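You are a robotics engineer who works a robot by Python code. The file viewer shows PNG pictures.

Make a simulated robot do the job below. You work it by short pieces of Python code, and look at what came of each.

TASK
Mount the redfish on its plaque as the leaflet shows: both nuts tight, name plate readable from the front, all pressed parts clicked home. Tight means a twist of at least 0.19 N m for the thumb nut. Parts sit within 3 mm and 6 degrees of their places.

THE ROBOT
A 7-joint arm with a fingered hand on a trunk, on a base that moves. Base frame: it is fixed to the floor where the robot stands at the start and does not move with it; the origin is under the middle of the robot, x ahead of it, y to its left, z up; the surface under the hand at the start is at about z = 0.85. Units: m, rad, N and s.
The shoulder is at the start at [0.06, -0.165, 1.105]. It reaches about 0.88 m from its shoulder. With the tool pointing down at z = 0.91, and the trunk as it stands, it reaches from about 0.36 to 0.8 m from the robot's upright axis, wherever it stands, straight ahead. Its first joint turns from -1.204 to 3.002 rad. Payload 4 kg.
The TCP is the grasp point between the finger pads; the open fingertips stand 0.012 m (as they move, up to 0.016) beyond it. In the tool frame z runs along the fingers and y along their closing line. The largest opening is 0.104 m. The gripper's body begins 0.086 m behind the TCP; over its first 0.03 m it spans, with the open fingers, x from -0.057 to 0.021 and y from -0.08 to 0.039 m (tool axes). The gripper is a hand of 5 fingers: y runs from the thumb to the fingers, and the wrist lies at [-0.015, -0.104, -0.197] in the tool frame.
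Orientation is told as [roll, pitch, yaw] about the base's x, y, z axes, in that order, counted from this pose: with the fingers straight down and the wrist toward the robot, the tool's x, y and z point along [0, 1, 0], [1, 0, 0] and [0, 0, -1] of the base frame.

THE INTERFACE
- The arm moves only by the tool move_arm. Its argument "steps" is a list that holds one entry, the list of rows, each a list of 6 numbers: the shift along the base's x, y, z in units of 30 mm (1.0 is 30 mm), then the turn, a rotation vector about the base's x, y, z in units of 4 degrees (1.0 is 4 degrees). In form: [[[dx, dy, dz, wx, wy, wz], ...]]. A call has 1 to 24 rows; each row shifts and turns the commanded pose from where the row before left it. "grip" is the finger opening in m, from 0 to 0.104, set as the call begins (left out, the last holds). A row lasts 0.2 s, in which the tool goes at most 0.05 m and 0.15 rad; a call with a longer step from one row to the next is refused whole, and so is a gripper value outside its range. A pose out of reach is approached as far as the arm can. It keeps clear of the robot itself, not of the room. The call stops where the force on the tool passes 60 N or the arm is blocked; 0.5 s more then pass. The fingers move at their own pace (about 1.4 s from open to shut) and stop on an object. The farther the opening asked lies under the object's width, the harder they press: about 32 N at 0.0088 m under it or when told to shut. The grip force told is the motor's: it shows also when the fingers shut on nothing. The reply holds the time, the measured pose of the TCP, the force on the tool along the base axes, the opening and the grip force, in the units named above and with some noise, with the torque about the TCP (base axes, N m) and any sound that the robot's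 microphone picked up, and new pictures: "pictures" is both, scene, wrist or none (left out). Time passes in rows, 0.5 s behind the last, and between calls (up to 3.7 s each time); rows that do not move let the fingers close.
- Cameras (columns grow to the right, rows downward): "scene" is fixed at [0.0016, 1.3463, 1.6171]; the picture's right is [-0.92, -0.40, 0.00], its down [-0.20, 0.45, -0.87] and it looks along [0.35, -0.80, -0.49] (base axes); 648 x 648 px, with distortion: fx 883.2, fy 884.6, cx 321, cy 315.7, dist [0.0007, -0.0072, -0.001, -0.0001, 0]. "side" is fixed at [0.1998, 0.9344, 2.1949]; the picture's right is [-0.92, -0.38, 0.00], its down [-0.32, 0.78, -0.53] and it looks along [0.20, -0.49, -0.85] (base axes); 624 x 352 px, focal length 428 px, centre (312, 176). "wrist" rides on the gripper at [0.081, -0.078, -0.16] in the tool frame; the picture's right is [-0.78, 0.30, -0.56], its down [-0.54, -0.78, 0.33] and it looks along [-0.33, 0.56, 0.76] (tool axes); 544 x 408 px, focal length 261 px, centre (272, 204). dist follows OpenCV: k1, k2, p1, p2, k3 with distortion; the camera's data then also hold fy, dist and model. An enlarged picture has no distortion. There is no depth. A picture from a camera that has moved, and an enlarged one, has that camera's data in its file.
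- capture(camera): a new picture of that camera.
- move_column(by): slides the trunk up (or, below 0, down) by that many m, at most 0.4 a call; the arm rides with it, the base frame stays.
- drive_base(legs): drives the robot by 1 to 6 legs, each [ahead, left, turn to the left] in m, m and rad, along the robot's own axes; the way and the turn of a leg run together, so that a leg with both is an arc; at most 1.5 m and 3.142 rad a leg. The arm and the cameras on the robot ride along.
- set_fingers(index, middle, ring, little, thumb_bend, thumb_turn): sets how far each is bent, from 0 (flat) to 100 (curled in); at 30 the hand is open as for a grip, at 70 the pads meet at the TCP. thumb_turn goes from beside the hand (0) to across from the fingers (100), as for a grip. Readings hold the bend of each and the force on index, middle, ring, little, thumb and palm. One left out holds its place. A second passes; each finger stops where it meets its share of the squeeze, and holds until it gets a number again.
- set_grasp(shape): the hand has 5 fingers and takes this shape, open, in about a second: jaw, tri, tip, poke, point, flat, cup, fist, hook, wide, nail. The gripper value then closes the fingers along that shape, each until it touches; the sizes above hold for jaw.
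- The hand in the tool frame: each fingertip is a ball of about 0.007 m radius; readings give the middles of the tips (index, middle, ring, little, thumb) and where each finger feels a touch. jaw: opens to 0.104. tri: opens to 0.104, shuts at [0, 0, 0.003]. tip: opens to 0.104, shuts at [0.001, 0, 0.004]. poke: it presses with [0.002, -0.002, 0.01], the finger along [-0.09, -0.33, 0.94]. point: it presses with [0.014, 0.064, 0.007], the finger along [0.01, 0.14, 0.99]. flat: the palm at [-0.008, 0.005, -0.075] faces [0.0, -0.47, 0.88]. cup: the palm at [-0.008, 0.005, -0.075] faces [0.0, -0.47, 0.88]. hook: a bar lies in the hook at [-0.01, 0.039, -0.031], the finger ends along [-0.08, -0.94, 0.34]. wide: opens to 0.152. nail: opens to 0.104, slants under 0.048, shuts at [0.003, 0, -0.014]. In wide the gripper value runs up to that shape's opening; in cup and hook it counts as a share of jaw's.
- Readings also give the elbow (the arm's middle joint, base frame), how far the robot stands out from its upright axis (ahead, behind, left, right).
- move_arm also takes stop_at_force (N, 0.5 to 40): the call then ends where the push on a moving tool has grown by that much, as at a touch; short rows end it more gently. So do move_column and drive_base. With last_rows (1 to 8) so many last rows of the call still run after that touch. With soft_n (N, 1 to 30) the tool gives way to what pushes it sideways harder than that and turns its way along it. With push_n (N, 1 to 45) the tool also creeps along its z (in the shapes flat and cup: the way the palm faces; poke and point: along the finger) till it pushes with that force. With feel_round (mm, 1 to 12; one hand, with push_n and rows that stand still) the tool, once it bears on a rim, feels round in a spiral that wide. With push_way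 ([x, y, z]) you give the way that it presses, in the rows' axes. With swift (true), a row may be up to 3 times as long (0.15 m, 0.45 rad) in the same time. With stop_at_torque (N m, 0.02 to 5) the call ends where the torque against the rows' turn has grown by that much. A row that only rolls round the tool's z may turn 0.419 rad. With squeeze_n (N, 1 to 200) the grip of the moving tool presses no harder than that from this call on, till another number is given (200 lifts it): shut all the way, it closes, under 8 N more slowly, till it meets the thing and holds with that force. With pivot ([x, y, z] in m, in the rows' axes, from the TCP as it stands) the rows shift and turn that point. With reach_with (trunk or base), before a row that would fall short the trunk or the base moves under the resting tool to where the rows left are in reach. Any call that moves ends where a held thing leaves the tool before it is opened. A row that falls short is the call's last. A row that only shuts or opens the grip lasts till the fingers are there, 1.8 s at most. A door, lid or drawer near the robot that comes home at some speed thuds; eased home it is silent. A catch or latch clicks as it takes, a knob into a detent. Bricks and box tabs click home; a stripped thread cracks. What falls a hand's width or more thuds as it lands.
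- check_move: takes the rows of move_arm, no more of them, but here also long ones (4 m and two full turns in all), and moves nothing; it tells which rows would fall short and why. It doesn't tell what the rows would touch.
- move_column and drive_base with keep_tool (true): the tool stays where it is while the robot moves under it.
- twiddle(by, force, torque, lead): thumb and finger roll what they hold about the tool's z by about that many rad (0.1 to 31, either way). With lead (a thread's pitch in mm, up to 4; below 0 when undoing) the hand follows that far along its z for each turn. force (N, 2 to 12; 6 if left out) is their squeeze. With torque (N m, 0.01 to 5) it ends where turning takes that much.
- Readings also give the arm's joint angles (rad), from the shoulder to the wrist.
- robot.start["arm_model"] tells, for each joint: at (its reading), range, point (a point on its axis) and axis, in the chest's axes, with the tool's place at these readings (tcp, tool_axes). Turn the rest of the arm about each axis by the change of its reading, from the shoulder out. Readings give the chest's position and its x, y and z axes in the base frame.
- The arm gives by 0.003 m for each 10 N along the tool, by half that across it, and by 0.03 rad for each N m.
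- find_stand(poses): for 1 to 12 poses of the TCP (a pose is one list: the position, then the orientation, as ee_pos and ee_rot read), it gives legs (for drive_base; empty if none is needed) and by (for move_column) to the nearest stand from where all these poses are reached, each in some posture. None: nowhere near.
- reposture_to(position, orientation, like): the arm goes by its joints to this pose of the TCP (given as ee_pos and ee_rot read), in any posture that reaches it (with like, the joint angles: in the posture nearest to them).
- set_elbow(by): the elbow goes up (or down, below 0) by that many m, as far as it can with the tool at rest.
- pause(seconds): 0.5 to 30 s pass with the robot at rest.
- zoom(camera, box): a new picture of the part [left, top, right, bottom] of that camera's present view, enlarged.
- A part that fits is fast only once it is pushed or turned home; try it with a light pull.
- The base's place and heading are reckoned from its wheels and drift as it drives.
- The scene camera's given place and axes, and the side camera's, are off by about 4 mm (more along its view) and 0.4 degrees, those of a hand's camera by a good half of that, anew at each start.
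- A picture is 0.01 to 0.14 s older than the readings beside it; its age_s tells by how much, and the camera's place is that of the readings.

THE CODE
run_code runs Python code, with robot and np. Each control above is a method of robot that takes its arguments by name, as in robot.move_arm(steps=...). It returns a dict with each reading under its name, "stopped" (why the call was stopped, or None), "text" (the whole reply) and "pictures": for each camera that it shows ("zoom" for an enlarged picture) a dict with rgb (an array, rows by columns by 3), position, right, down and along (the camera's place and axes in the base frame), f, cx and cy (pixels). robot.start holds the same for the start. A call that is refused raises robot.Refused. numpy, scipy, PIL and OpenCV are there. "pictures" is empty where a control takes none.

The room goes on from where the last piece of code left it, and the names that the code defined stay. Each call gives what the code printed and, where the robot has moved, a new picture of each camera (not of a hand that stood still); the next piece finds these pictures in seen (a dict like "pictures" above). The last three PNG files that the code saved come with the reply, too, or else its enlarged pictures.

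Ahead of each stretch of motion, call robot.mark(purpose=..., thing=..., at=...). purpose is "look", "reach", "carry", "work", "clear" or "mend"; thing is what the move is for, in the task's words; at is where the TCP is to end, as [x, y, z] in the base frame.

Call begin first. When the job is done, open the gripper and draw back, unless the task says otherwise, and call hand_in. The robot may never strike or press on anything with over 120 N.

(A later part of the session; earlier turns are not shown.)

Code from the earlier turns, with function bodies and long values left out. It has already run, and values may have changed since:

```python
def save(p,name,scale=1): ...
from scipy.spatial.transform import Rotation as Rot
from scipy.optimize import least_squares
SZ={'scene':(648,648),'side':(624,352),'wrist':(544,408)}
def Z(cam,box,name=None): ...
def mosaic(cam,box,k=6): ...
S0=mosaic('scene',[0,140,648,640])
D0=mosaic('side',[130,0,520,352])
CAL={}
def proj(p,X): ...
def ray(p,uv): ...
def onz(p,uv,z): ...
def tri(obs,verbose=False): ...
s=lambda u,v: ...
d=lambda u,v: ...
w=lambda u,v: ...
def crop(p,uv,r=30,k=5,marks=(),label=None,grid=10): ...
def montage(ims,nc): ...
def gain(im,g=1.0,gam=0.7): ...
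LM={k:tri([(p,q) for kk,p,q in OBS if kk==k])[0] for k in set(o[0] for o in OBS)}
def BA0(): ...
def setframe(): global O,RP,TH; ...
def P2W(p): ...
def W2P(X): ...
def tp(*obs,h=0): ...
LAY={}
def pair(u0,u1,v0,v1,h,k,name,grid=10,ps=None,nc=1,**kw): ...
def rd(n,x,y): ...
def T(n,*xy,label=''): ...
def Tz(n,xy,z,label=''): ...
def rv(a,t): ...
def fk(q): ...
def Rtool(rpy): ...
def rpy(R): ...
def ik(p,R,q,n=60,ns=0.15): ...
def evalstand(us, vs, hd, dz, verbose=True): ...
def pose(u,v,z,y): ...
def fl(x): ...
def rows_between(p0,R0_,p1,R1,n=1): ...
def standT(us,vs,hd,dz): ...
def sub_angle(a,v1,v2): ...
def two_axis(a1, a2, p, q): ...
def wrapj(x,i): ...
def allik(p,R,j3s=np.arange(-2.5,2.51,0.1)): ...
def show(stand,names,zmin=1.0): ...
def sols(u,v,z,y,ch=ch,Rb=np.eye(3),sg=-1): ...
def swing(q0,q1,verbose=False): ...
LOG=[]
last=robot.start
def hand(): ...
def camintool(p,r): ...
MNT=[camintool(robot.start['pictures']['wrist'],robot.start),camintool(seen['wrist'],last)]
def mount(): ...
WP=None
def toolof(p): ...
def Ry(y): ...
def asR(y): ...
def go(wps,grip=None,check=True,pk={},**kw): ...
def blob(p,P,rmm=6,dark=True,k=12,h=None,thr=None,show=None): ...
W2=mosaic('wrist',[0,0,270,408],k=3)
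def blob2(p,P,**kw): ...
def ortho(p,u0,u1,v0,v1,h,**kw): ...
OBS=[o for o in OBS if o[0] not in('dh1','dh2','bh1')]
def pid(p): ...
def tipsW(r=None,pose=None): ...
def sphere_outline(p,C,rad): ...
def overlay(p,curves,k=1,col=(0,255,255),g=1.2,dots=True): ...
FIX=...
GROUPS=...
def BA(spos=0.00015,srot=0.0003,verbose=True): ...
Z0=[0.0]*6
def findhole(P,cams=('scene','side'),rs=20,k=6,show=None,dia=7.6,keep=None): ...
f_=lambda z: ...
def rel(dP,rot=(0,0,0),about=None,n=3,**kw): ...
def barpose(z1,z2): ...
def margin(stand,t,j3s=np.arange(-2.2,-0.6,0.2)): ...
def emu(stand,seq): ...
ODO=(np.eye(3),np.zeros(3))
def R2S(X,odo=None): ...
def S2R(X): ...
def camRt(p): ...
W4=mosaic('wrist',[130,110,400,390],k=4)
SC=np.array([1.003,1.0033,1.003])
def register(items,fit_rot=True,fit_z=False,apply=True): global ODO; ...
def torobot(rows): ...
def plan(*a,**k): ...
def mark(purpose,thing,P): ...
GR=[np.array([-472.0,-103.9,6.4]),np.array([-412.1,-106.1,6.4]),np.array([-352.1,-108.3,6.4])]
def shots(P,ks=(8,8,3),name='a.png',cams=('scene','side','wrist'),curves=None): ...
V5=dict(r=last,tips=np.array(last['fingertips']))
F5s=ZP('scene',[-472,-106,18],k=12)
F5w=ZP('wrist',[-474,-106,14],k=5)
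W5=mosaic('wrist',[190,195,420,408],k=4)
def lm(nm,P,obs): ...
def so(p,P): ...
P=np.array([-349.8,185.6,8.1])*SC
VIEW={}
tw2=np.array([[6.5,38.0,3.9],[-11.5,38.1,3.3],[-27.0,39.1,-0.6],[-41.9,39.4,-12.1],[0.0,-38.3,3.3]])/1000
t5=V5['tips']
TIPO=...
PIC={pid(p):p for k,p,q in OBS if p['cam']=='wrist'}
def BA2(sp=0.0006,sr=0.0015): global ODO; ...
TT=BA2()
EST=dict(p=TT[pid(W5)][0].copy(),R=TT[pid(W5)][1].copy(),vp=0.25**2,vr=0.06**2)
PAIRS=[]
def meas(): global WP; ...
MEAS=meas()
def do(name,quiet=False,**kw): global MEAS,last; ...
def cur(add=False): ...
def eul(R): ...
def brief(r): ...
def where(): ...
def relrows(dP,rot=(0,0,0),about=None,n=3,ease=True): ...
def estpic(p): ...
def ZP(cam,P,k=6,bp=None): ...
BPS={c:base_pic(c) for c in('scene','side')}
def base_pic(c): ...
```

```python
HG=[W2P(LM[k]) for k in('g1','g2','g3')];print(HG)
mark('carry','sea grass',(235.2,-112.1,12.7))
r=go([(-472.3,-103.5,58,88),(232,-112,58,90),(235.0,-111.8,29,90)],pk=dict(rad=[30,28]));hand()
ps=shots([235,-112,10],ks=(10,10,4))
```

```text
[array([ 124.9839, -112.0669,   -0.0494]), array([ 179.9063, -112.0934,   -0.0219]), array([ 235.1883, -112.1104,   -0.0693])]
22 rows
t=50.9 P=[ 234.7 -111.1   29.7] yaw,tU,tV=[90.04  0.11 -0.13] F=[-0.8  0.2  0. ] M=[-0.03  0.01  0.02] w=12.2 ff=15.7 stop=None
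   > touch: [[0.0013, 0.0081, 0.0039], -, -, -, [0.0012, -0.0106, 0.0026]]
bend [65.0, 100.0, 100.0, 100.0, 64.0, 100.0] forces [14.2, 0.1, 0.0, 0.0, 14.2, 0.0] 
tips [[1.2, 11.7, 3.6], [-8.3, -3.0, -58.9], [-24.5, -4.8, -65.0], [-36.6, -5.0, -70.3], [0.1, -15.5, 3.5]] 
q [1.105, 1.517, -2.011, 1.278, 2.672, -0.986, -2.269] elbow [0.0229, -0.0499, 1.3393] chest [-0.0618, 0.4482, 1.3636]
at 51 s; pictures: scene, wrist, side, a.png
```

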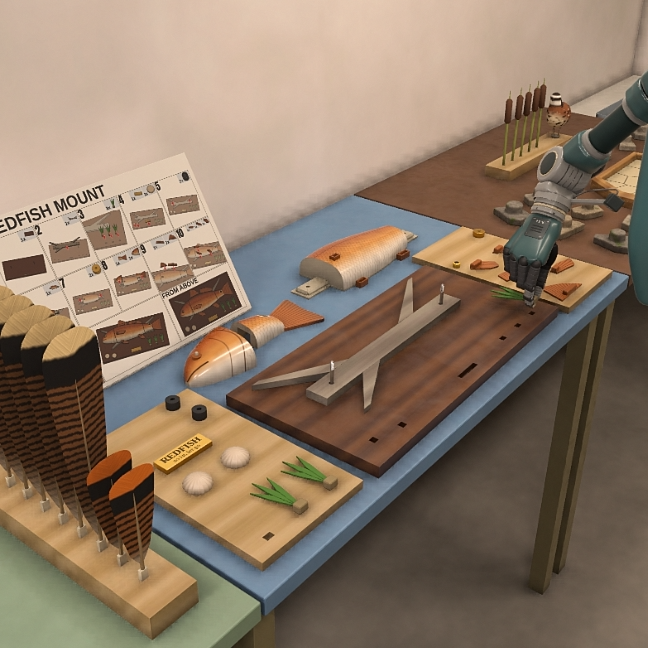

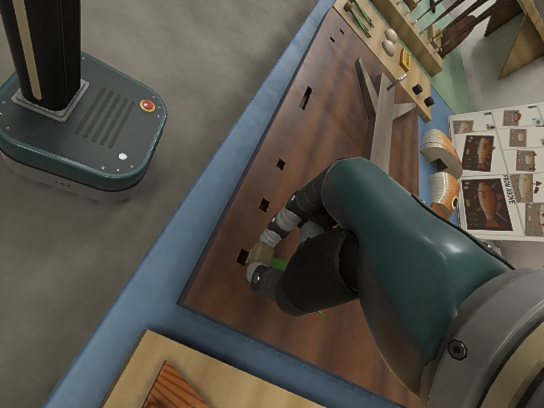

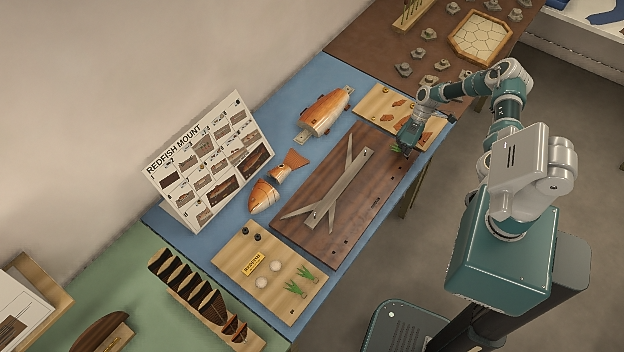

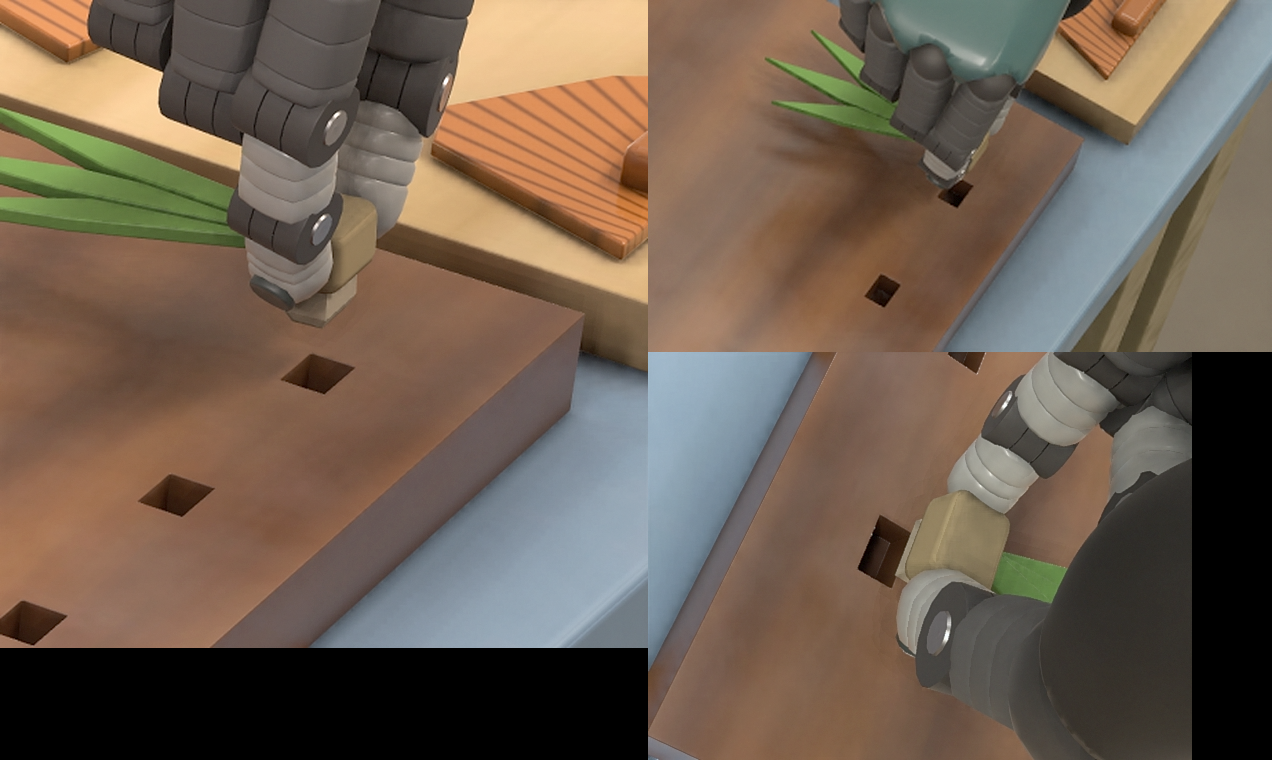

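```python
from scipy.ndimage import map_coordinates,gaussian_filter
def rect(c,a,b,z=0,yaw=0):
    R=rv([0,0,1],np.radians(yaw));P=[np.array([c[0],c[1],z])+R@np.array([sx*a/2,sy*b/2,0]) for sx,sy in[(-1,-1),(1,-1),(1,1),(-1,1)]]
    return [(P[i],P[(i+1)%4]) for i in range(4)]
def LP(k): return W2P(LM[k])
SEG={k:rect(LP(k),12.6,8.6) for k in('g1','g2','g3')}
SEG.update({k:rect(LP(k),10.6,10.6) for k in('h1','h2')});SEG['slot']=rect((0.05,-115.2),50.6,8.6)
SEG['plaque']=[(LP(a),LP(b)) for a,b in['AB','BC','CD','DA']]
def sample(segs,step):
    X=[];D=[]
    for a,b in segs:
        a=np.array(a,float);b=np.array(b,float);L=np.linalg.norm(b-a);n=int(min(60,max(3,L/step)))
        for t in np.linspace(0.12,0.88,n) if L<60 else np.linspace(0.02,0.98,n): X.append(a+(b-a)*t);D.append((b-a)/L)
    return np.array(X),np.array(D)
def edgeobs(p,X,D,Rpx):
    if 'sm' not in p: p['sm']=[gaussian_filter(np.sqrt(p['rgb'][...,c].astype(np.float32))*16,1.0) for c in range(3)]
    q=proj(p,P2W(X));t=proj(p,P2W(X+0.2*D))-q;t/=np.linalg.norm(t,axis=1)[:,None];n=np.stack([-t[:,1],t[:,0]],1)
    H,W=p['rgb'].shape[:2];Rpx=np.broadcast_to(Rpx,len(q));Rm=Rpx.max();s_=np.arange(-Rm,Rm+.01,0.25)
    Rc,tc=camRt(p);ok=(q[:,0]>Rpx+2)&(q[:,0]<W-Rpx-2)&(q[:,1]>Rpx+2)&(q[:,1]<H-Rpx-2)&((P2W(X)-tc)@Rc[2]>0)
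    g=0
    for c in range(3):
        pr=0
        for o_ in(-1.5,0,1.5):
            xy=q[:,None]+n[:,None]*s_[None,:,None]+t[:,None]*o_-0.5;pr=pr+map_coordinates(p['sm'][c],[xy[...,1],xy[...,0]],order=1,mode='nearest')/3
        g=g+np.gradient(pr,0.25,axis=1)**2
    g=np.sqrt(g);sc=g*np.exp(-0.5*(s_[None]/(Rpx[:,None]*0.9))**2)*(np.abs(s_)[None]<=Rpx[:,None]);i=sc.argmax(1);gm=g[np.arange(len(q)),i]
    ok&=(gm>3.0)&(np.abs(s_[i])<Rpx-0.3)
    return q+n*s_[i][:,None],n,ok
def wristfit(pics,segs,R0mm=4,sp=2.0,sz=0.6,sr=0.08,step=2.0,apply=True,name=None,hand_mask=None):
    X,D=sample(segs,step);p0,Rt0=EST['p'].copy(),EST['R'].copy();x=np.zeros(6);tm,Rm=mount()
    def pic(p,x):
        Rt=Rot.from_rotvec(RP@np.radians(x[3:])).as_matrix()@Rt0;Rc=(Rt@Rm).T
        p.update(position=p0+RP@x[:3]/1000+Rt@tm,right=Rc[0],down=Rc[1],along=Rc[2],odo=(np.eye(3),np.zeros(3)));return p
    for Rmm in [R0mm,R0mm*0.6,1.2,0.8]:
        ob=[]
        for p in pics:
            pic(p,x);dist=np.linalg.norm(P2W(X)-p['position'],axis=1)*1000;sc=p['f']/dist
            m,n,ok=edgeobs(p,X,D,np.maximum(Rmm*sc,2.0));ob.append((p,X[ok],m[ok],n[ok],sc[ok]))
        def f(x):
            r=[((proj(pic(p,x),P2W(Xo))-m)*n).sum(1)/np.maximum(0.2*sc,0.5) for p,Xo,m,n,sc in ob]
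            r=np.concatenate(r);c=max(1.0,Rmm/0.8);r=np.sign(r)*c*np.sqrt(np.log1p((r/c)**2))*0.5
            return np.concatenate([r,x/np.array([sp,sp,sz,sr,sr,sr*1.5])])
        x=least_squares(f,x+1e-3,diff_step=None).x
    r=np.concatenate([((proj(pic(p,x),P2W(Xo))-m)*n).sum(1)/sc for p,Xo,m,n,sc in ob])
    print('wristfit d=',np.round(x,2),'n=%d inl=%d med=%.2f mm'%(len(r),(np.abs(r)<0.3).sum(),np.median(np.abs(r))))
    if name: save(montage([overlay(p,[proj(p,P2W(X))],g=1.2) for p in pics],2),name)
    if apply:
        EST['p']=p0+RP@x[:3]/1000;EST['R']=Rot.from_rotvec(RP@np.radians(x[3:])).as_matrix()@Rt0;EST['vp']=0.2**2;EST['vr']=0.06**2
        print('tool',np.round(W2P(EST['p']),2),np.round(eul(EST['R']),2))
    return x
def addpair(w=1.0):
    global ODO
    PAIRS.append((MEAS[0].copy(),EST['p'].copy(),w))
    A=np.array([a[:2] for a,b,w in PAIRS]);B=np.array([b[:2] for a,b,w in PAIRS]);w=np.array([w for a,b,w in PAIRS])[:,None]
    ca,cb=(A*w).sum(0)/w.sum(),(B*w).sum(0)/w.sum();A0,B0=A-ca,B-cb;th0=np.arctan2(ODO[0][1,0],ODO[0][0,0])
    lam=0.05;th=np.arctan2((w[:,0]*(A0[:,0]*B0[:,1]-A0[:,1]*B0[:,0])).sum()+lam*np.sin(th0),(w*A0*B0).sum()+lam*np.cos(th0))
    Rz=rv([0,0,1],th);dz=np.sum([w_*(b[2]-a[2]) for a,b,w_ in PAIRS])/(w.sum()+3);ODO=(Rz,np.append(cb-Rz[:2,:2]@ca,dz))
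    print('odo turn %.3f dz %.2f res'%(np.degrees(th),dz*1000),np.round((R2S(np.array([a for a,b,w in PAIRS]))-np.array([b for a,b,w in PAIRS]))@RP*1000,1).tolist()[-6:])
wp=[ZP('wrist',[215,-118,0],k=3),ZP('wrist',[60,-112,0],k=3)]
wristfit(wp,SEG['g1']+SEG['g2']+SEG['g3']+SEG['slot']+SEG['plaque'][1:3],R0mm=4,name='a.png')
ps=[ZP('scene',[235,-112,10],k=6),ZP('wrist',[235,-112,10],k=6)]
pair(218,256,-130,-92,10,18,'b.png',ps=ps,nc=2,grid=5)
pair(205,275,-60,-10,20,10,'c.png',ps=[ZP('side',[235,-50,20]),ZP('scene',[235,-50,20])],nc=2)
```

```text
wristfit d= [ 1.5   2.97  0.18  0.   -0.03  0.18] n=160 inl=155 med=0.07 mm
tool [ 236.21 -108.14   29.85] [90.23  0.11 -0.17]
at 51 s; pictures: a.png, b.png, c.png
```

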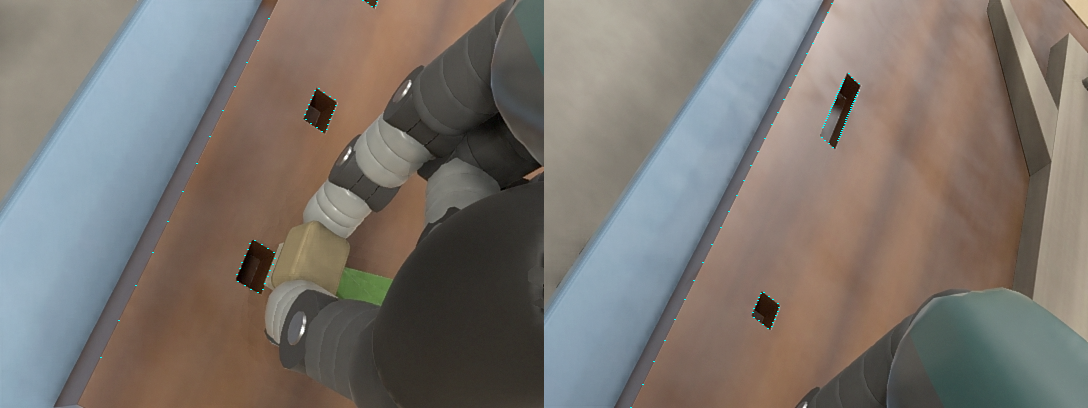

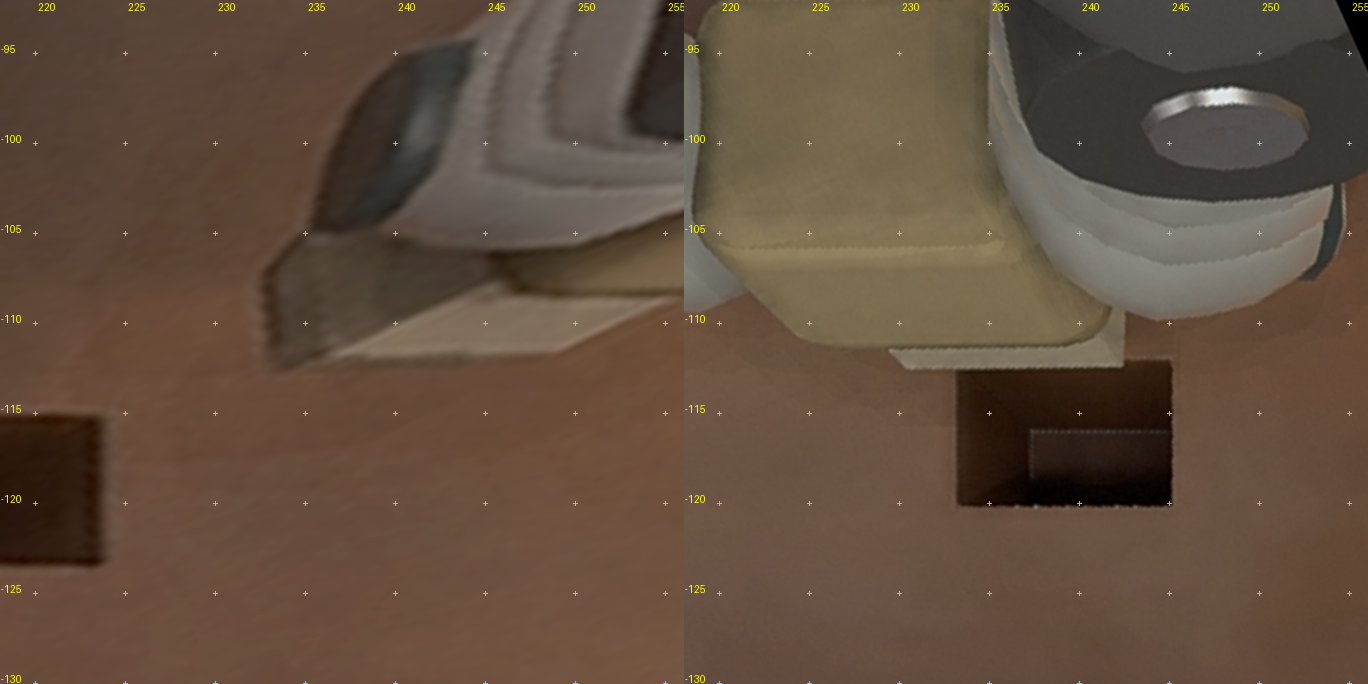

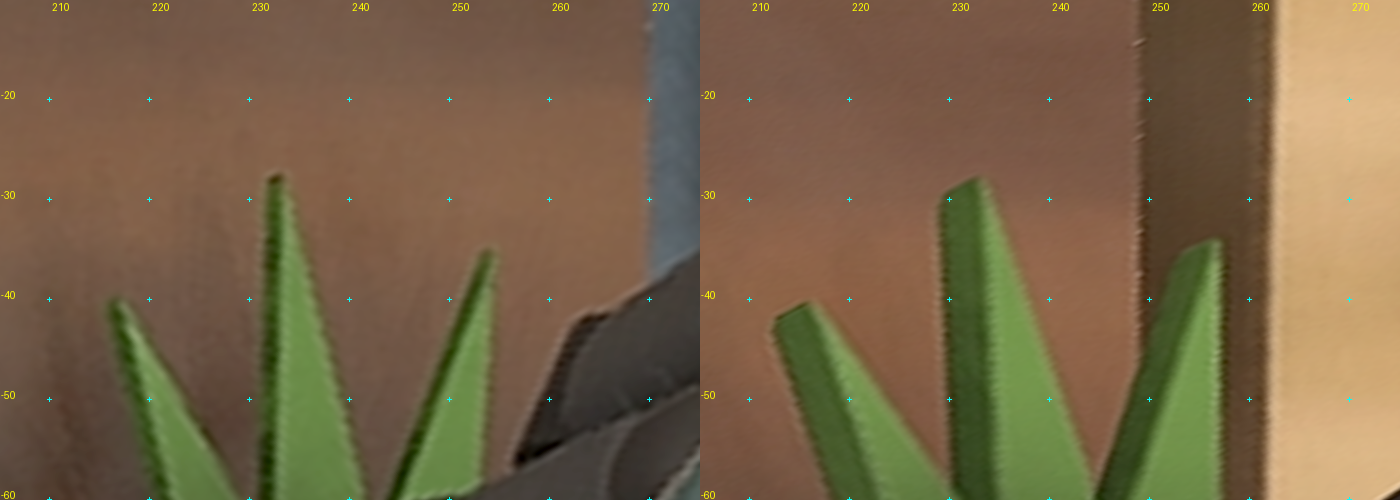

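```python
addpair()
c1=T('b',(330,359),(906,368),label='peg NL');c2=T('b',(556,352),(1124,367),label='peg NR')
tl=T('c',(119,297),(812,302));tm_=T('c',(277,174),(982,177));tr=T('c',(492,249),(1221,239))
pair(-490,-440,-45,-15,-3,14,'a.png',ps=[D0,S0],nc=2,grid=5)
```

```text
odo turn -0.136 dz 0.06 res [[0.4, 0.9, -0.1], [0.9, -1.1, -0.5], [-0.9, -0.3, 0.2]]
peg NL [ 231.6 -113.7   12.7] [0.13, 0.13]
peg NR [ 243.6 -113.7   13. ] [0.02, 0.02]
 [217.4 -39.6  19.3] [0.05, 0.05]
 [232.7 -27.7  20.2] [0.25, 0.25]
 [252.6 -35.7  22.4] [0.25, 0.25]
at 51 s; pictures: a.png
```

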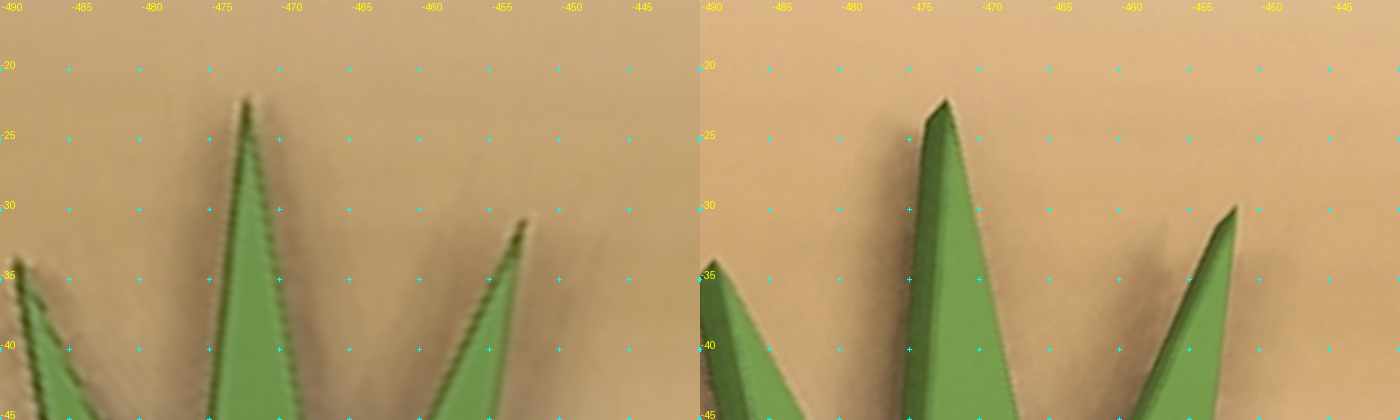

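```python
peg=np.array([237.6,-109.7,11])
mark('work','sea grass',(233,-110.5,12.7))
rows=relrows([-2.4,-2.4,-7.5],rot=(0,1.6,-0.7),about=peg,n=3)+relrows([0,0,-10.5],n=5,ease=False)
r=do('move_arm',steps=[rows],stop_at_force=6);hand()
ps=shots([235,-112,6],ks=(10,10,5))
```

```text
t=52.9 P=[ 234.2 -110.4   12.1] yaw,tU,tV=[89.49  0.01  1.4 ] F=[ 0.7 -0.9  3.3] M=[-0.01 -0.02  0.  ] w=12.2 ff=15.9 stop=None
   > touch: [[0.0016, 0.0071, 0.0041], -, -, -, [0.0015, -0.0115, 0.004]]
   > heard: snap
bend [66.0, 100.0, 100.0, 100.0, 64.0, 100.0] forces [14.6, 0.0, 0.1, 0.0, 17.0, 0.0] 
tips [[1.2, 11.7, 3.6], [-8.3, -3.0, -58.9], [-24.5, -4.8, -65.0], [-36.6, -5.0, -70.3], [0.1, -15.5, 3.5]] 
q [1.044, 1.466, -2.023, 1.216, 2.782, -0.988, -2.347] elbow [0.0346, -0.0451, 1.3295] chest [-0.0623, 0.4485, 1.3637]
at 53 s; pictures: scene, wrist, side, a.png
```

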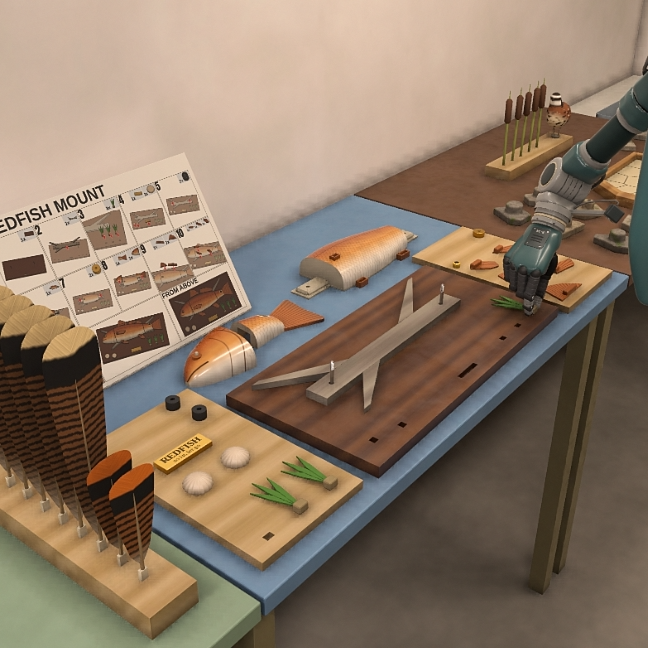

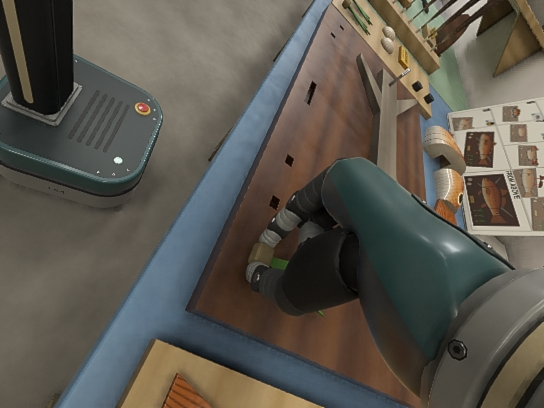

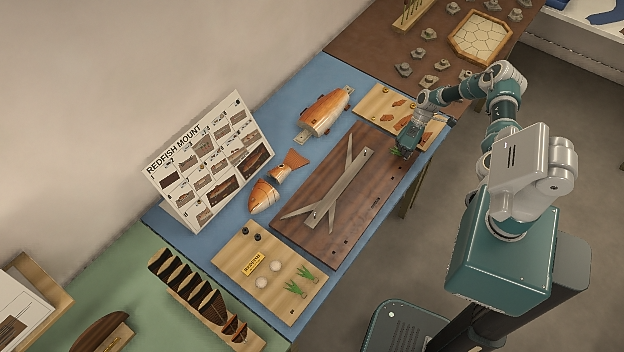

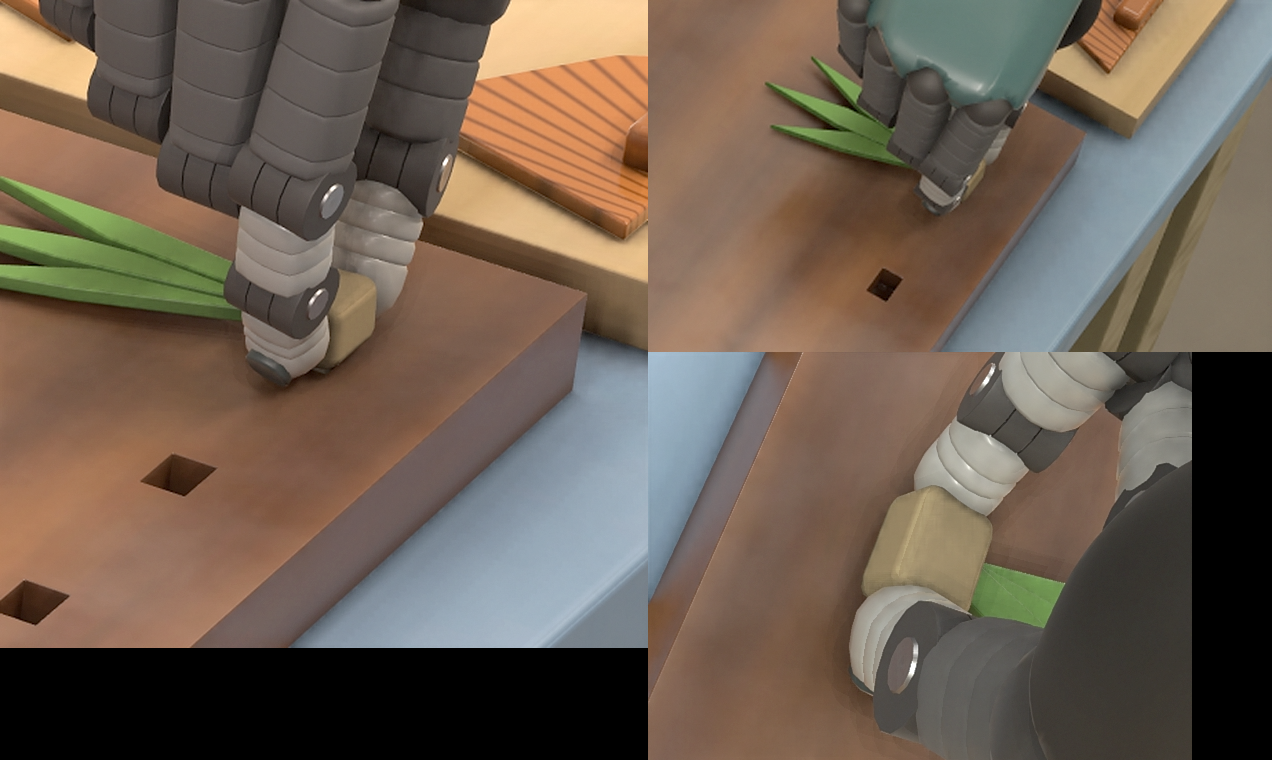

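```python
r=do('move_arm',steps=[relrows([0,0,-1.2],n=1)+[Z0,Z0]])
r=do('move_arm',steps=[relrows([0,0,3.0],n=2)+[Z0,Z0]]);hand()
ps=shots([235,-112,6],ks=(10,10,5))
```

```text
t=53.5 P=[ 233.9 -110.3   13.2] yaw,tU,tV=[89.45 -0.05  1.26] F=[ 0.9 -2.2  7.7] M=[-0.04 -0.09  0.02] w=12.2 ff=16.0 stop=None
   > mean force: [-1.67, -0.35, 7.18]
   > touch: [[0.0016, 0.0079, 0.0041], -, -, -, [0.0022, -0.0119, 0.0062]]
t=54.4 P=[ 234.  -109.9   13.2] yaw,tU,tV=[89.41 -0.09  1.14] F=[-0.3 -2.1  0.4] M=[-0.   -0.04  0.  ] w=12.1 ff=15.3 stop=None
   > mean force: [-2.3, 0.2, 0.39]
   > touch: [[0.0008, 0.0074, 0.004], -, -, -, [0.0019, -0.0112, 0.0041]]
bend [65.0, 100.0, 100.0, 100.0, 64.0, 100.0] forces [15.2, 0.1, 0.0, 0.0, 17.0, 0.0] 
tips [[1.2, 11.7, 3.6], [-8.3, -3.0, -58.9], [-24.5, -4.8, -65.0], [-36.6, -5.0, -70.3], [0.1, -15.5, 3.5]] 
q [1.04, 1.468, -2.019, 1.218, 2.78, -0.986, -2.347] elbow [0.0358, -0.0466, 1.3296] chest [-0.0628, 0.4487, 1.3642]
at 54 s; pictures: scene, wrist, side, a.png
```

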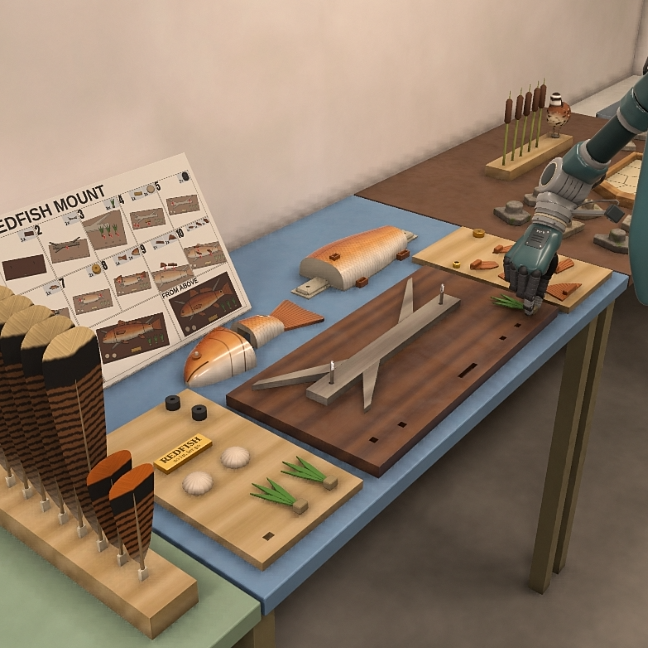

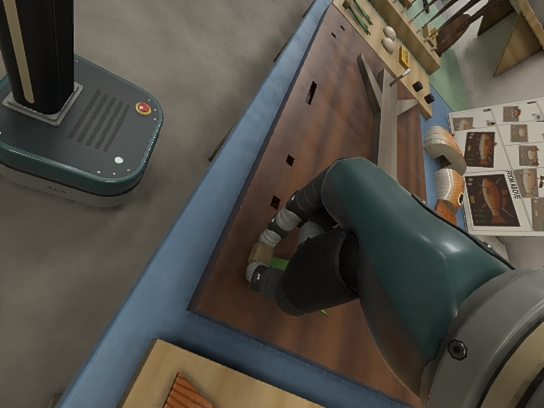

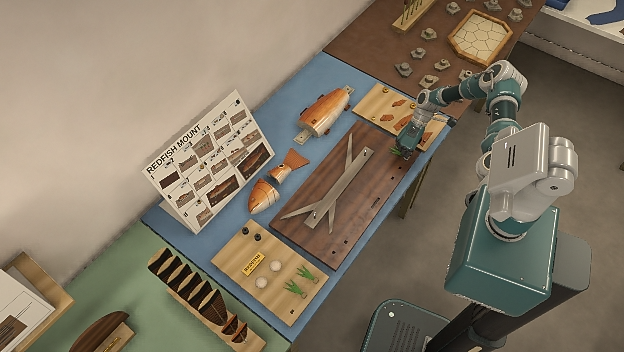

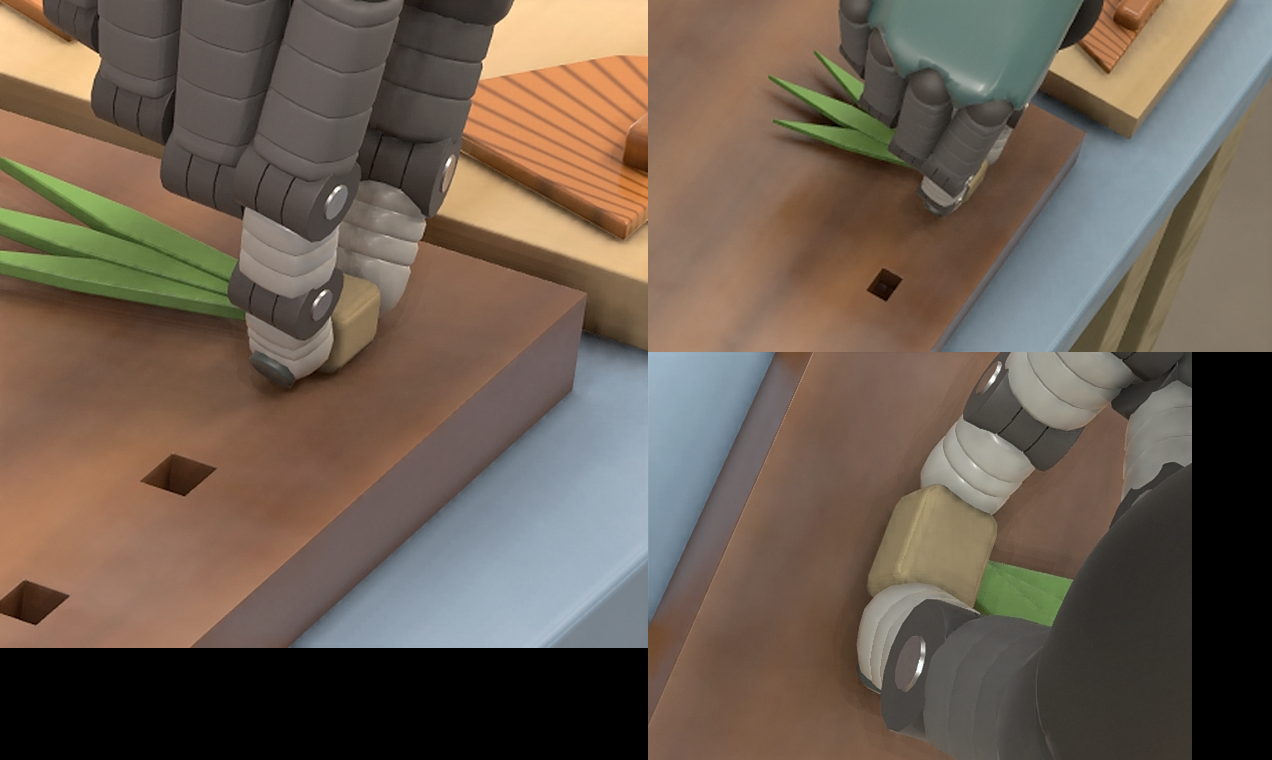

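```python
r=do('move_arm',steps=[relrows([0,0,1.5],n=1)+[Z0,Z0]])
pair(205,275,-60,-10,3,10,'c.png',ps=[ZP('side',[235,-50,3]),ZP('scene',[235,-50,3])],nc=2)
```

```text
t=55.1 P=[ 234.1 -110.    13.6] yaw,tU,tV=[89.43 -0.1   1.15] F=[-0.4 -1.9 -4.7] M=[ 0.01  0.02 -0.01] w=12.0 ff=16.4 stop=None
   > mean force: [-2.54, 1.99, -4.29]
   > touch: [[0.0012, 0.0082, 0.0043], -, -, -, [0.0014, -0.01, 0.0029]]
at 55 s; pictures: scene, wrist, side, c.png
```

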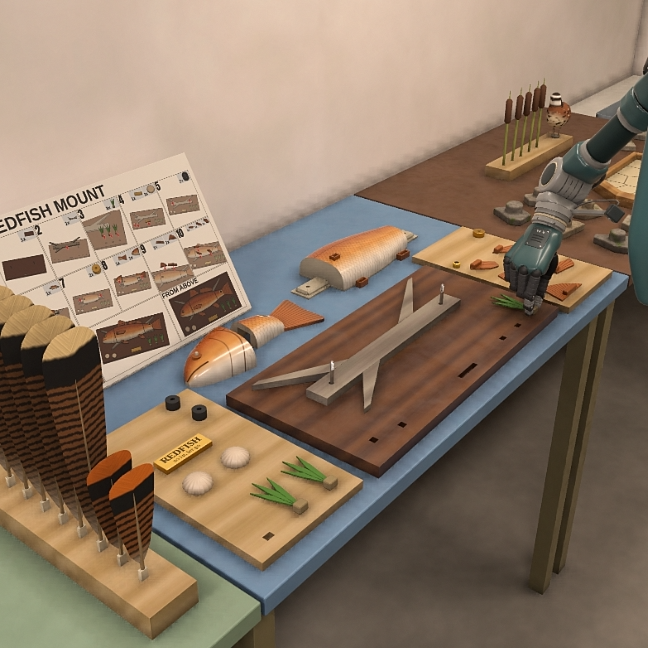

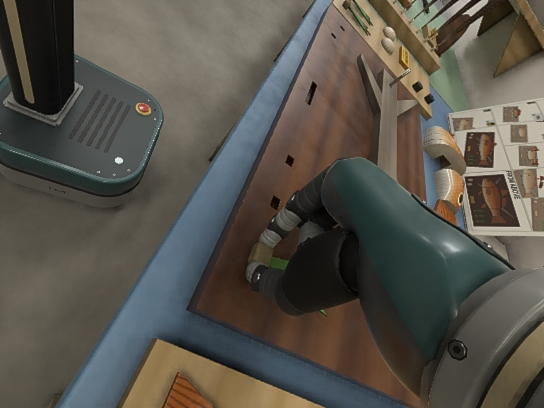

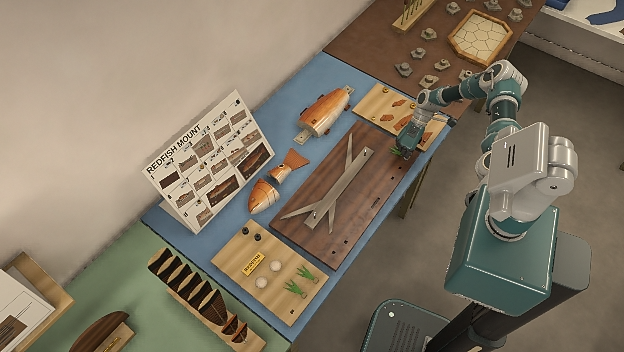

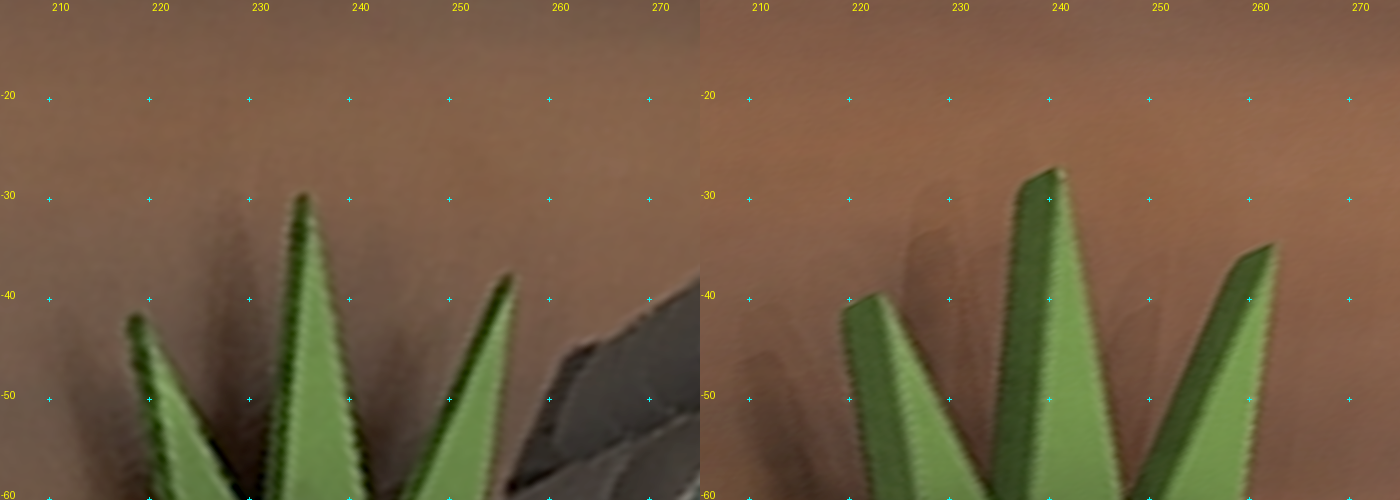

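```python
TL4=LP('TL1')+LP('TL3')-LP('TL2')
SEG['trayL']=[(LP('TL3'),LP('TL2')),(LP('TL2'),LP('TL1')),(LP('TL1'),TL4),(TL4,LP('TL3'))]
def release(thing,grip,up):
    P=W2P(EST['p']);mark('clear',thing,P+[0,0,up])
    return do('move_arm',steps=[[Z0]],grip=grip)
release('sea grass',0.034,40)
P=W2P(EST['p'])
mark('reach','sea grass',(-412.1,-106.1,7))
r=go([(P[0],P[1],55,90),(-410,-106,55,88),(-412.1,-106.1,25,88)],pk=dict(rad=[30,28]))
wp=[ZP('wrist',[-450,-115,-6],k=2.5),ZP('wrist',[-340,-110,-6],k=2.5)]
wristfit(wp,SEG['trayL']+SEG['plaque'][:2],R0mm=3,name='a.png');addpair(0.7)
pair(205,275,-60,-10,3,10,'c.png',ps=[ZP('side',[235,-50,3]),ZP('scene',[235,-50,3])],nc=2)
pair(-435,-390,-125,-85,6.5,12,'b.png',ps=[ZP('wrist',GR[1]),D0],nc=2,marks=[GR[1]],grid=5)
```

```text
t=57.6 P=[ 233.8 -110.    12.7] yaw,tU,tV=[89.41 -0.08  1.14] F=[-1.   0.2  0.7] M=[0.03 0.02 0.01] w=33.0 ff=0.1 stop=None
   > mean force: [-0.48, -0.18, 0.14]
   > touch: [-, -, -, -, [0.0029, -0.0299, 0.0125]]
20 rows
t=62.1 P=[-412.2 -105.9   27.1] yaw,tU,tV=[88.1   0.    0.29] F=[ 0.9 -1.  -0.3] M=[-0.02 -0.01  0.  ] w=32.5 ff=0.0 stop=None
wristfit d= [-1.26 -1.03  0.62 -0.    0.02 -0.05] n=93 inl=90 med=0.02 mm
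tool [-413.49 -106.93   27.72] [88.05 -0.    0.31]
odo turn -0.086 dz 0.03 res [[0.1, 0.5, -0.1], [0.7, -1.5, -0.5], [-1.2, -0.1, 0.2], [0.9, 0.7, 0.2]]
at 62 s; pictures: scene, wrist, side, a.png, c.png, b.png
```

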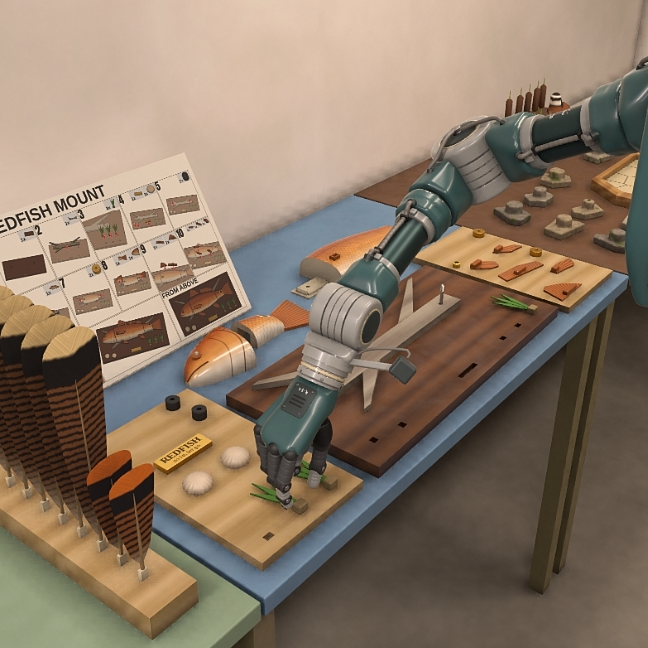

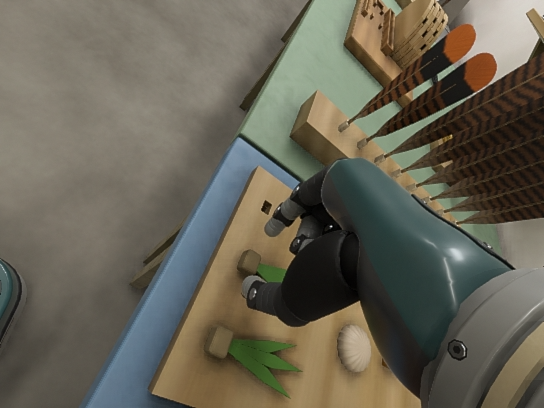

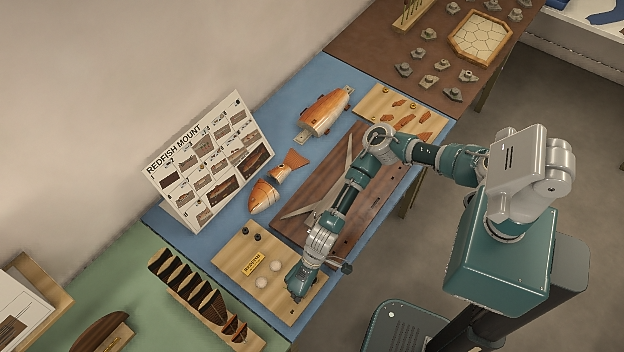

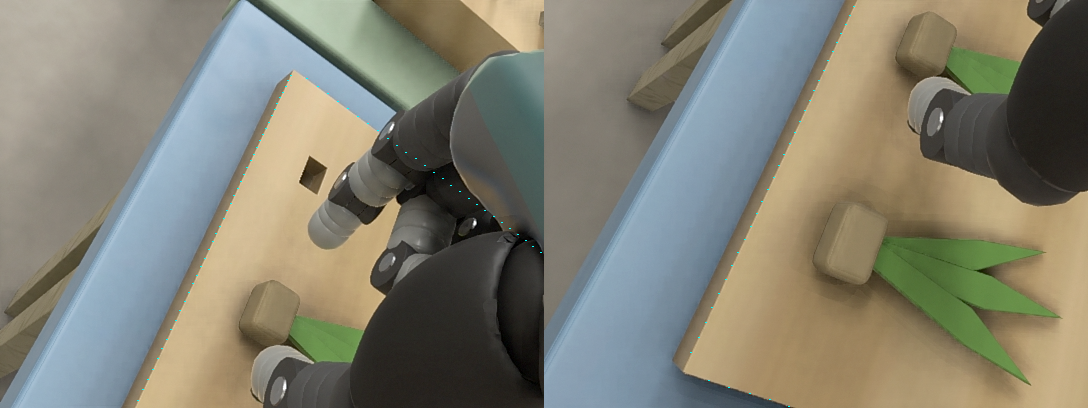

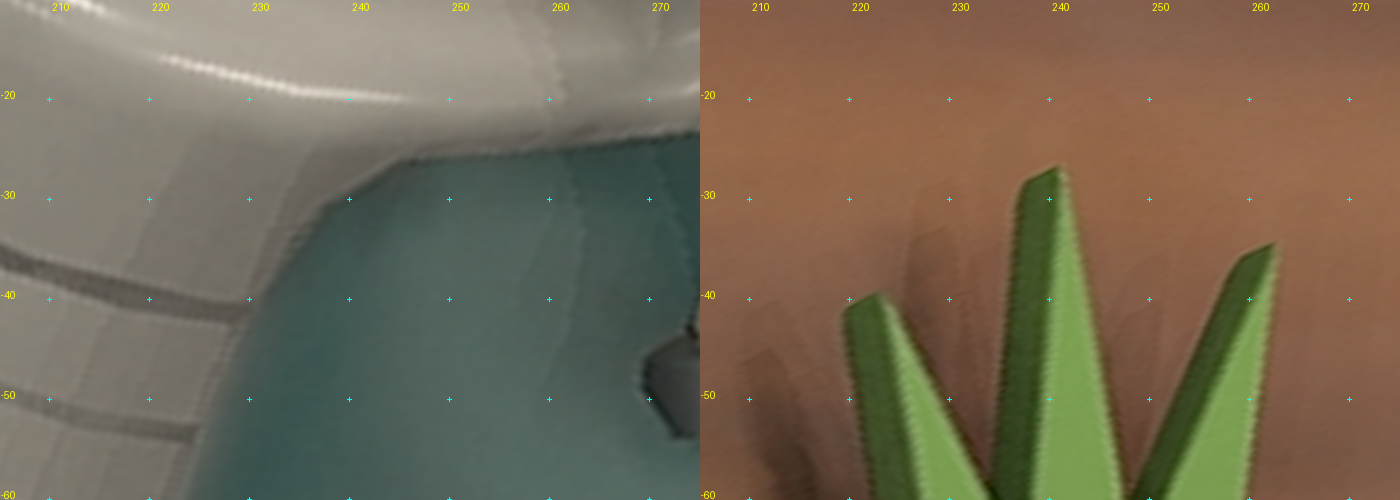

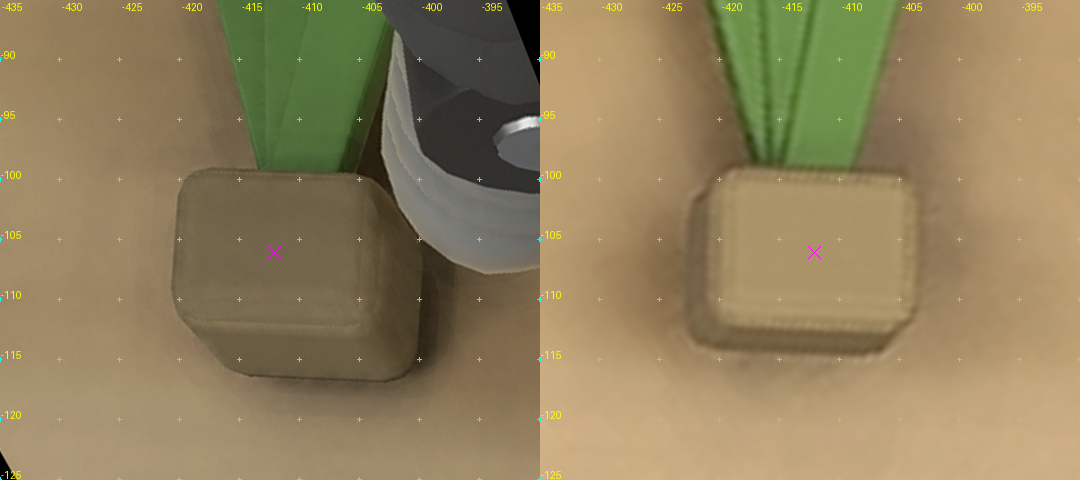

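```python
def tilt(y,tu=0,tv=0): return rv(RP[:,1],np.radians(tv))@rv(RP[:,0],np.radians(tu))@Ry(y)
r=go([(-412.1,-106.0,18,88),(-412.1,-106.0,7.6,88)],pk=dict(vmax=12,acc=6,rad=6))
r=do('move_arm',steps=[[Z0]],grip=0.0,squeeze_n=16);hand()
if 0.010<r['gripper_width']<0.016:
    P=W2P(EST['p']);mark('carry','sea grass',(179,-111,13))
    r=go([(P[0],P[1],58,88),(176,-111,58,tilt(89.6,3,1)),(178.7,-111.5,27,tilt(89.6,3,1))],pk=dict(rad=[30,28]))
    wp=[ZP('wrist',[160,-118,0],k=3),ZP('wrist',[20,-112,0],k=3)]
    wristfit(wp,SEG['g1']+SEG['g2']+SEG['slot']+SEG['plaque'][1:2],R0mm=3);addpair()
    ps=[ZP('scene',[180,-112,10],k=6),ZP('wrist',[180,-112,10],k=6)]
    pair(163,201,-130,-92,9,18,'b.png',ps=ps,nc=2,grid=5)
    pair(150,220,-60,-10,22,10,'c.png',ps=[ZP('side',[180,-50,20]),ZP('scene',[180,-50,20])],nc=2)
```

```text
4 rows
t=64.0 P=[-411.9 -105.9    7.6] yaw,tU,tV=[88.02  0.02  0.04] F=[0.1 0.  0.2] M=[ 0.01  0.03 -0.01] w=32.9 ff=0.1 stop=None
   > touch: [[0.003, 0.0249, 0.013], -, -, -, -]
   (large innovation 3.3 mm)
t=65.5 P=[-409.7 -104.3    6.1] yaw,tU,tV=[87.98  0.08  0.04] F=[-0.6  1.3  0.9] M=[ 0.05  0.02 -0.18] w=14.2 ff=15.8 stop=None
   > mean force: [0.31, 0.58, 1.16]
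   > touch: [[0.0088, 0.0069, 0.0041], -, -, -, [0.003, -0.0095, 0.0026]]
bend [67.0, 96.0, 98.0, 99.0, 63.0, 100.0] forces [14.5, 0.0, 0.0, 0.0, 14.7, 0.0] 
tips [[10.2, 10.9, 3.4], [-7.9, -4.7, -51.5], [-24.9, -7.3, -60.9], [-36.4, -6.3, -66.0], [4.0, -15.4, 2.7]] 
q [1.089, 0.333, -1.836, 1.55, 0.99, -0.531, 0.138] elbow [0.2832, 0.1947, 1.2096] chest [-0.0602, 0.4524, 1.3634]
19 rows
t=70.1 P=[ 177.9 -112.1   26.8] yaw,tU,tV=[89.48  2.92  0.97] F=[ 0.4  0.1 -1.1] M=[ 0.01 -0.01 -0.04] w=12.5 ff=15.8 stop=None
   > touch: [[0.0009, 0.0074, 0.0049], -, -, -, [0.0014, -0.0121, 0.003]]
wristfit d= [ 0.62 -0.94 -0.17 -0.    0.02 -0.13] n=134 inl=133 med=0.07 mm
tool [ 178.51 -113.08   26.62] [89.35  2.92  0.98]
odo turn -0.105 dz 0.02 res [[0.4, 0.4, -0.1], [0.9, -1.5, -0.6], [-1.0, -0.4, 0.2], [1.2, 0.7, 0.2], [-0.7, 0.4, 0.1]]
at 70 s; pictures: scene, wrist, side, b.png, c.png
```

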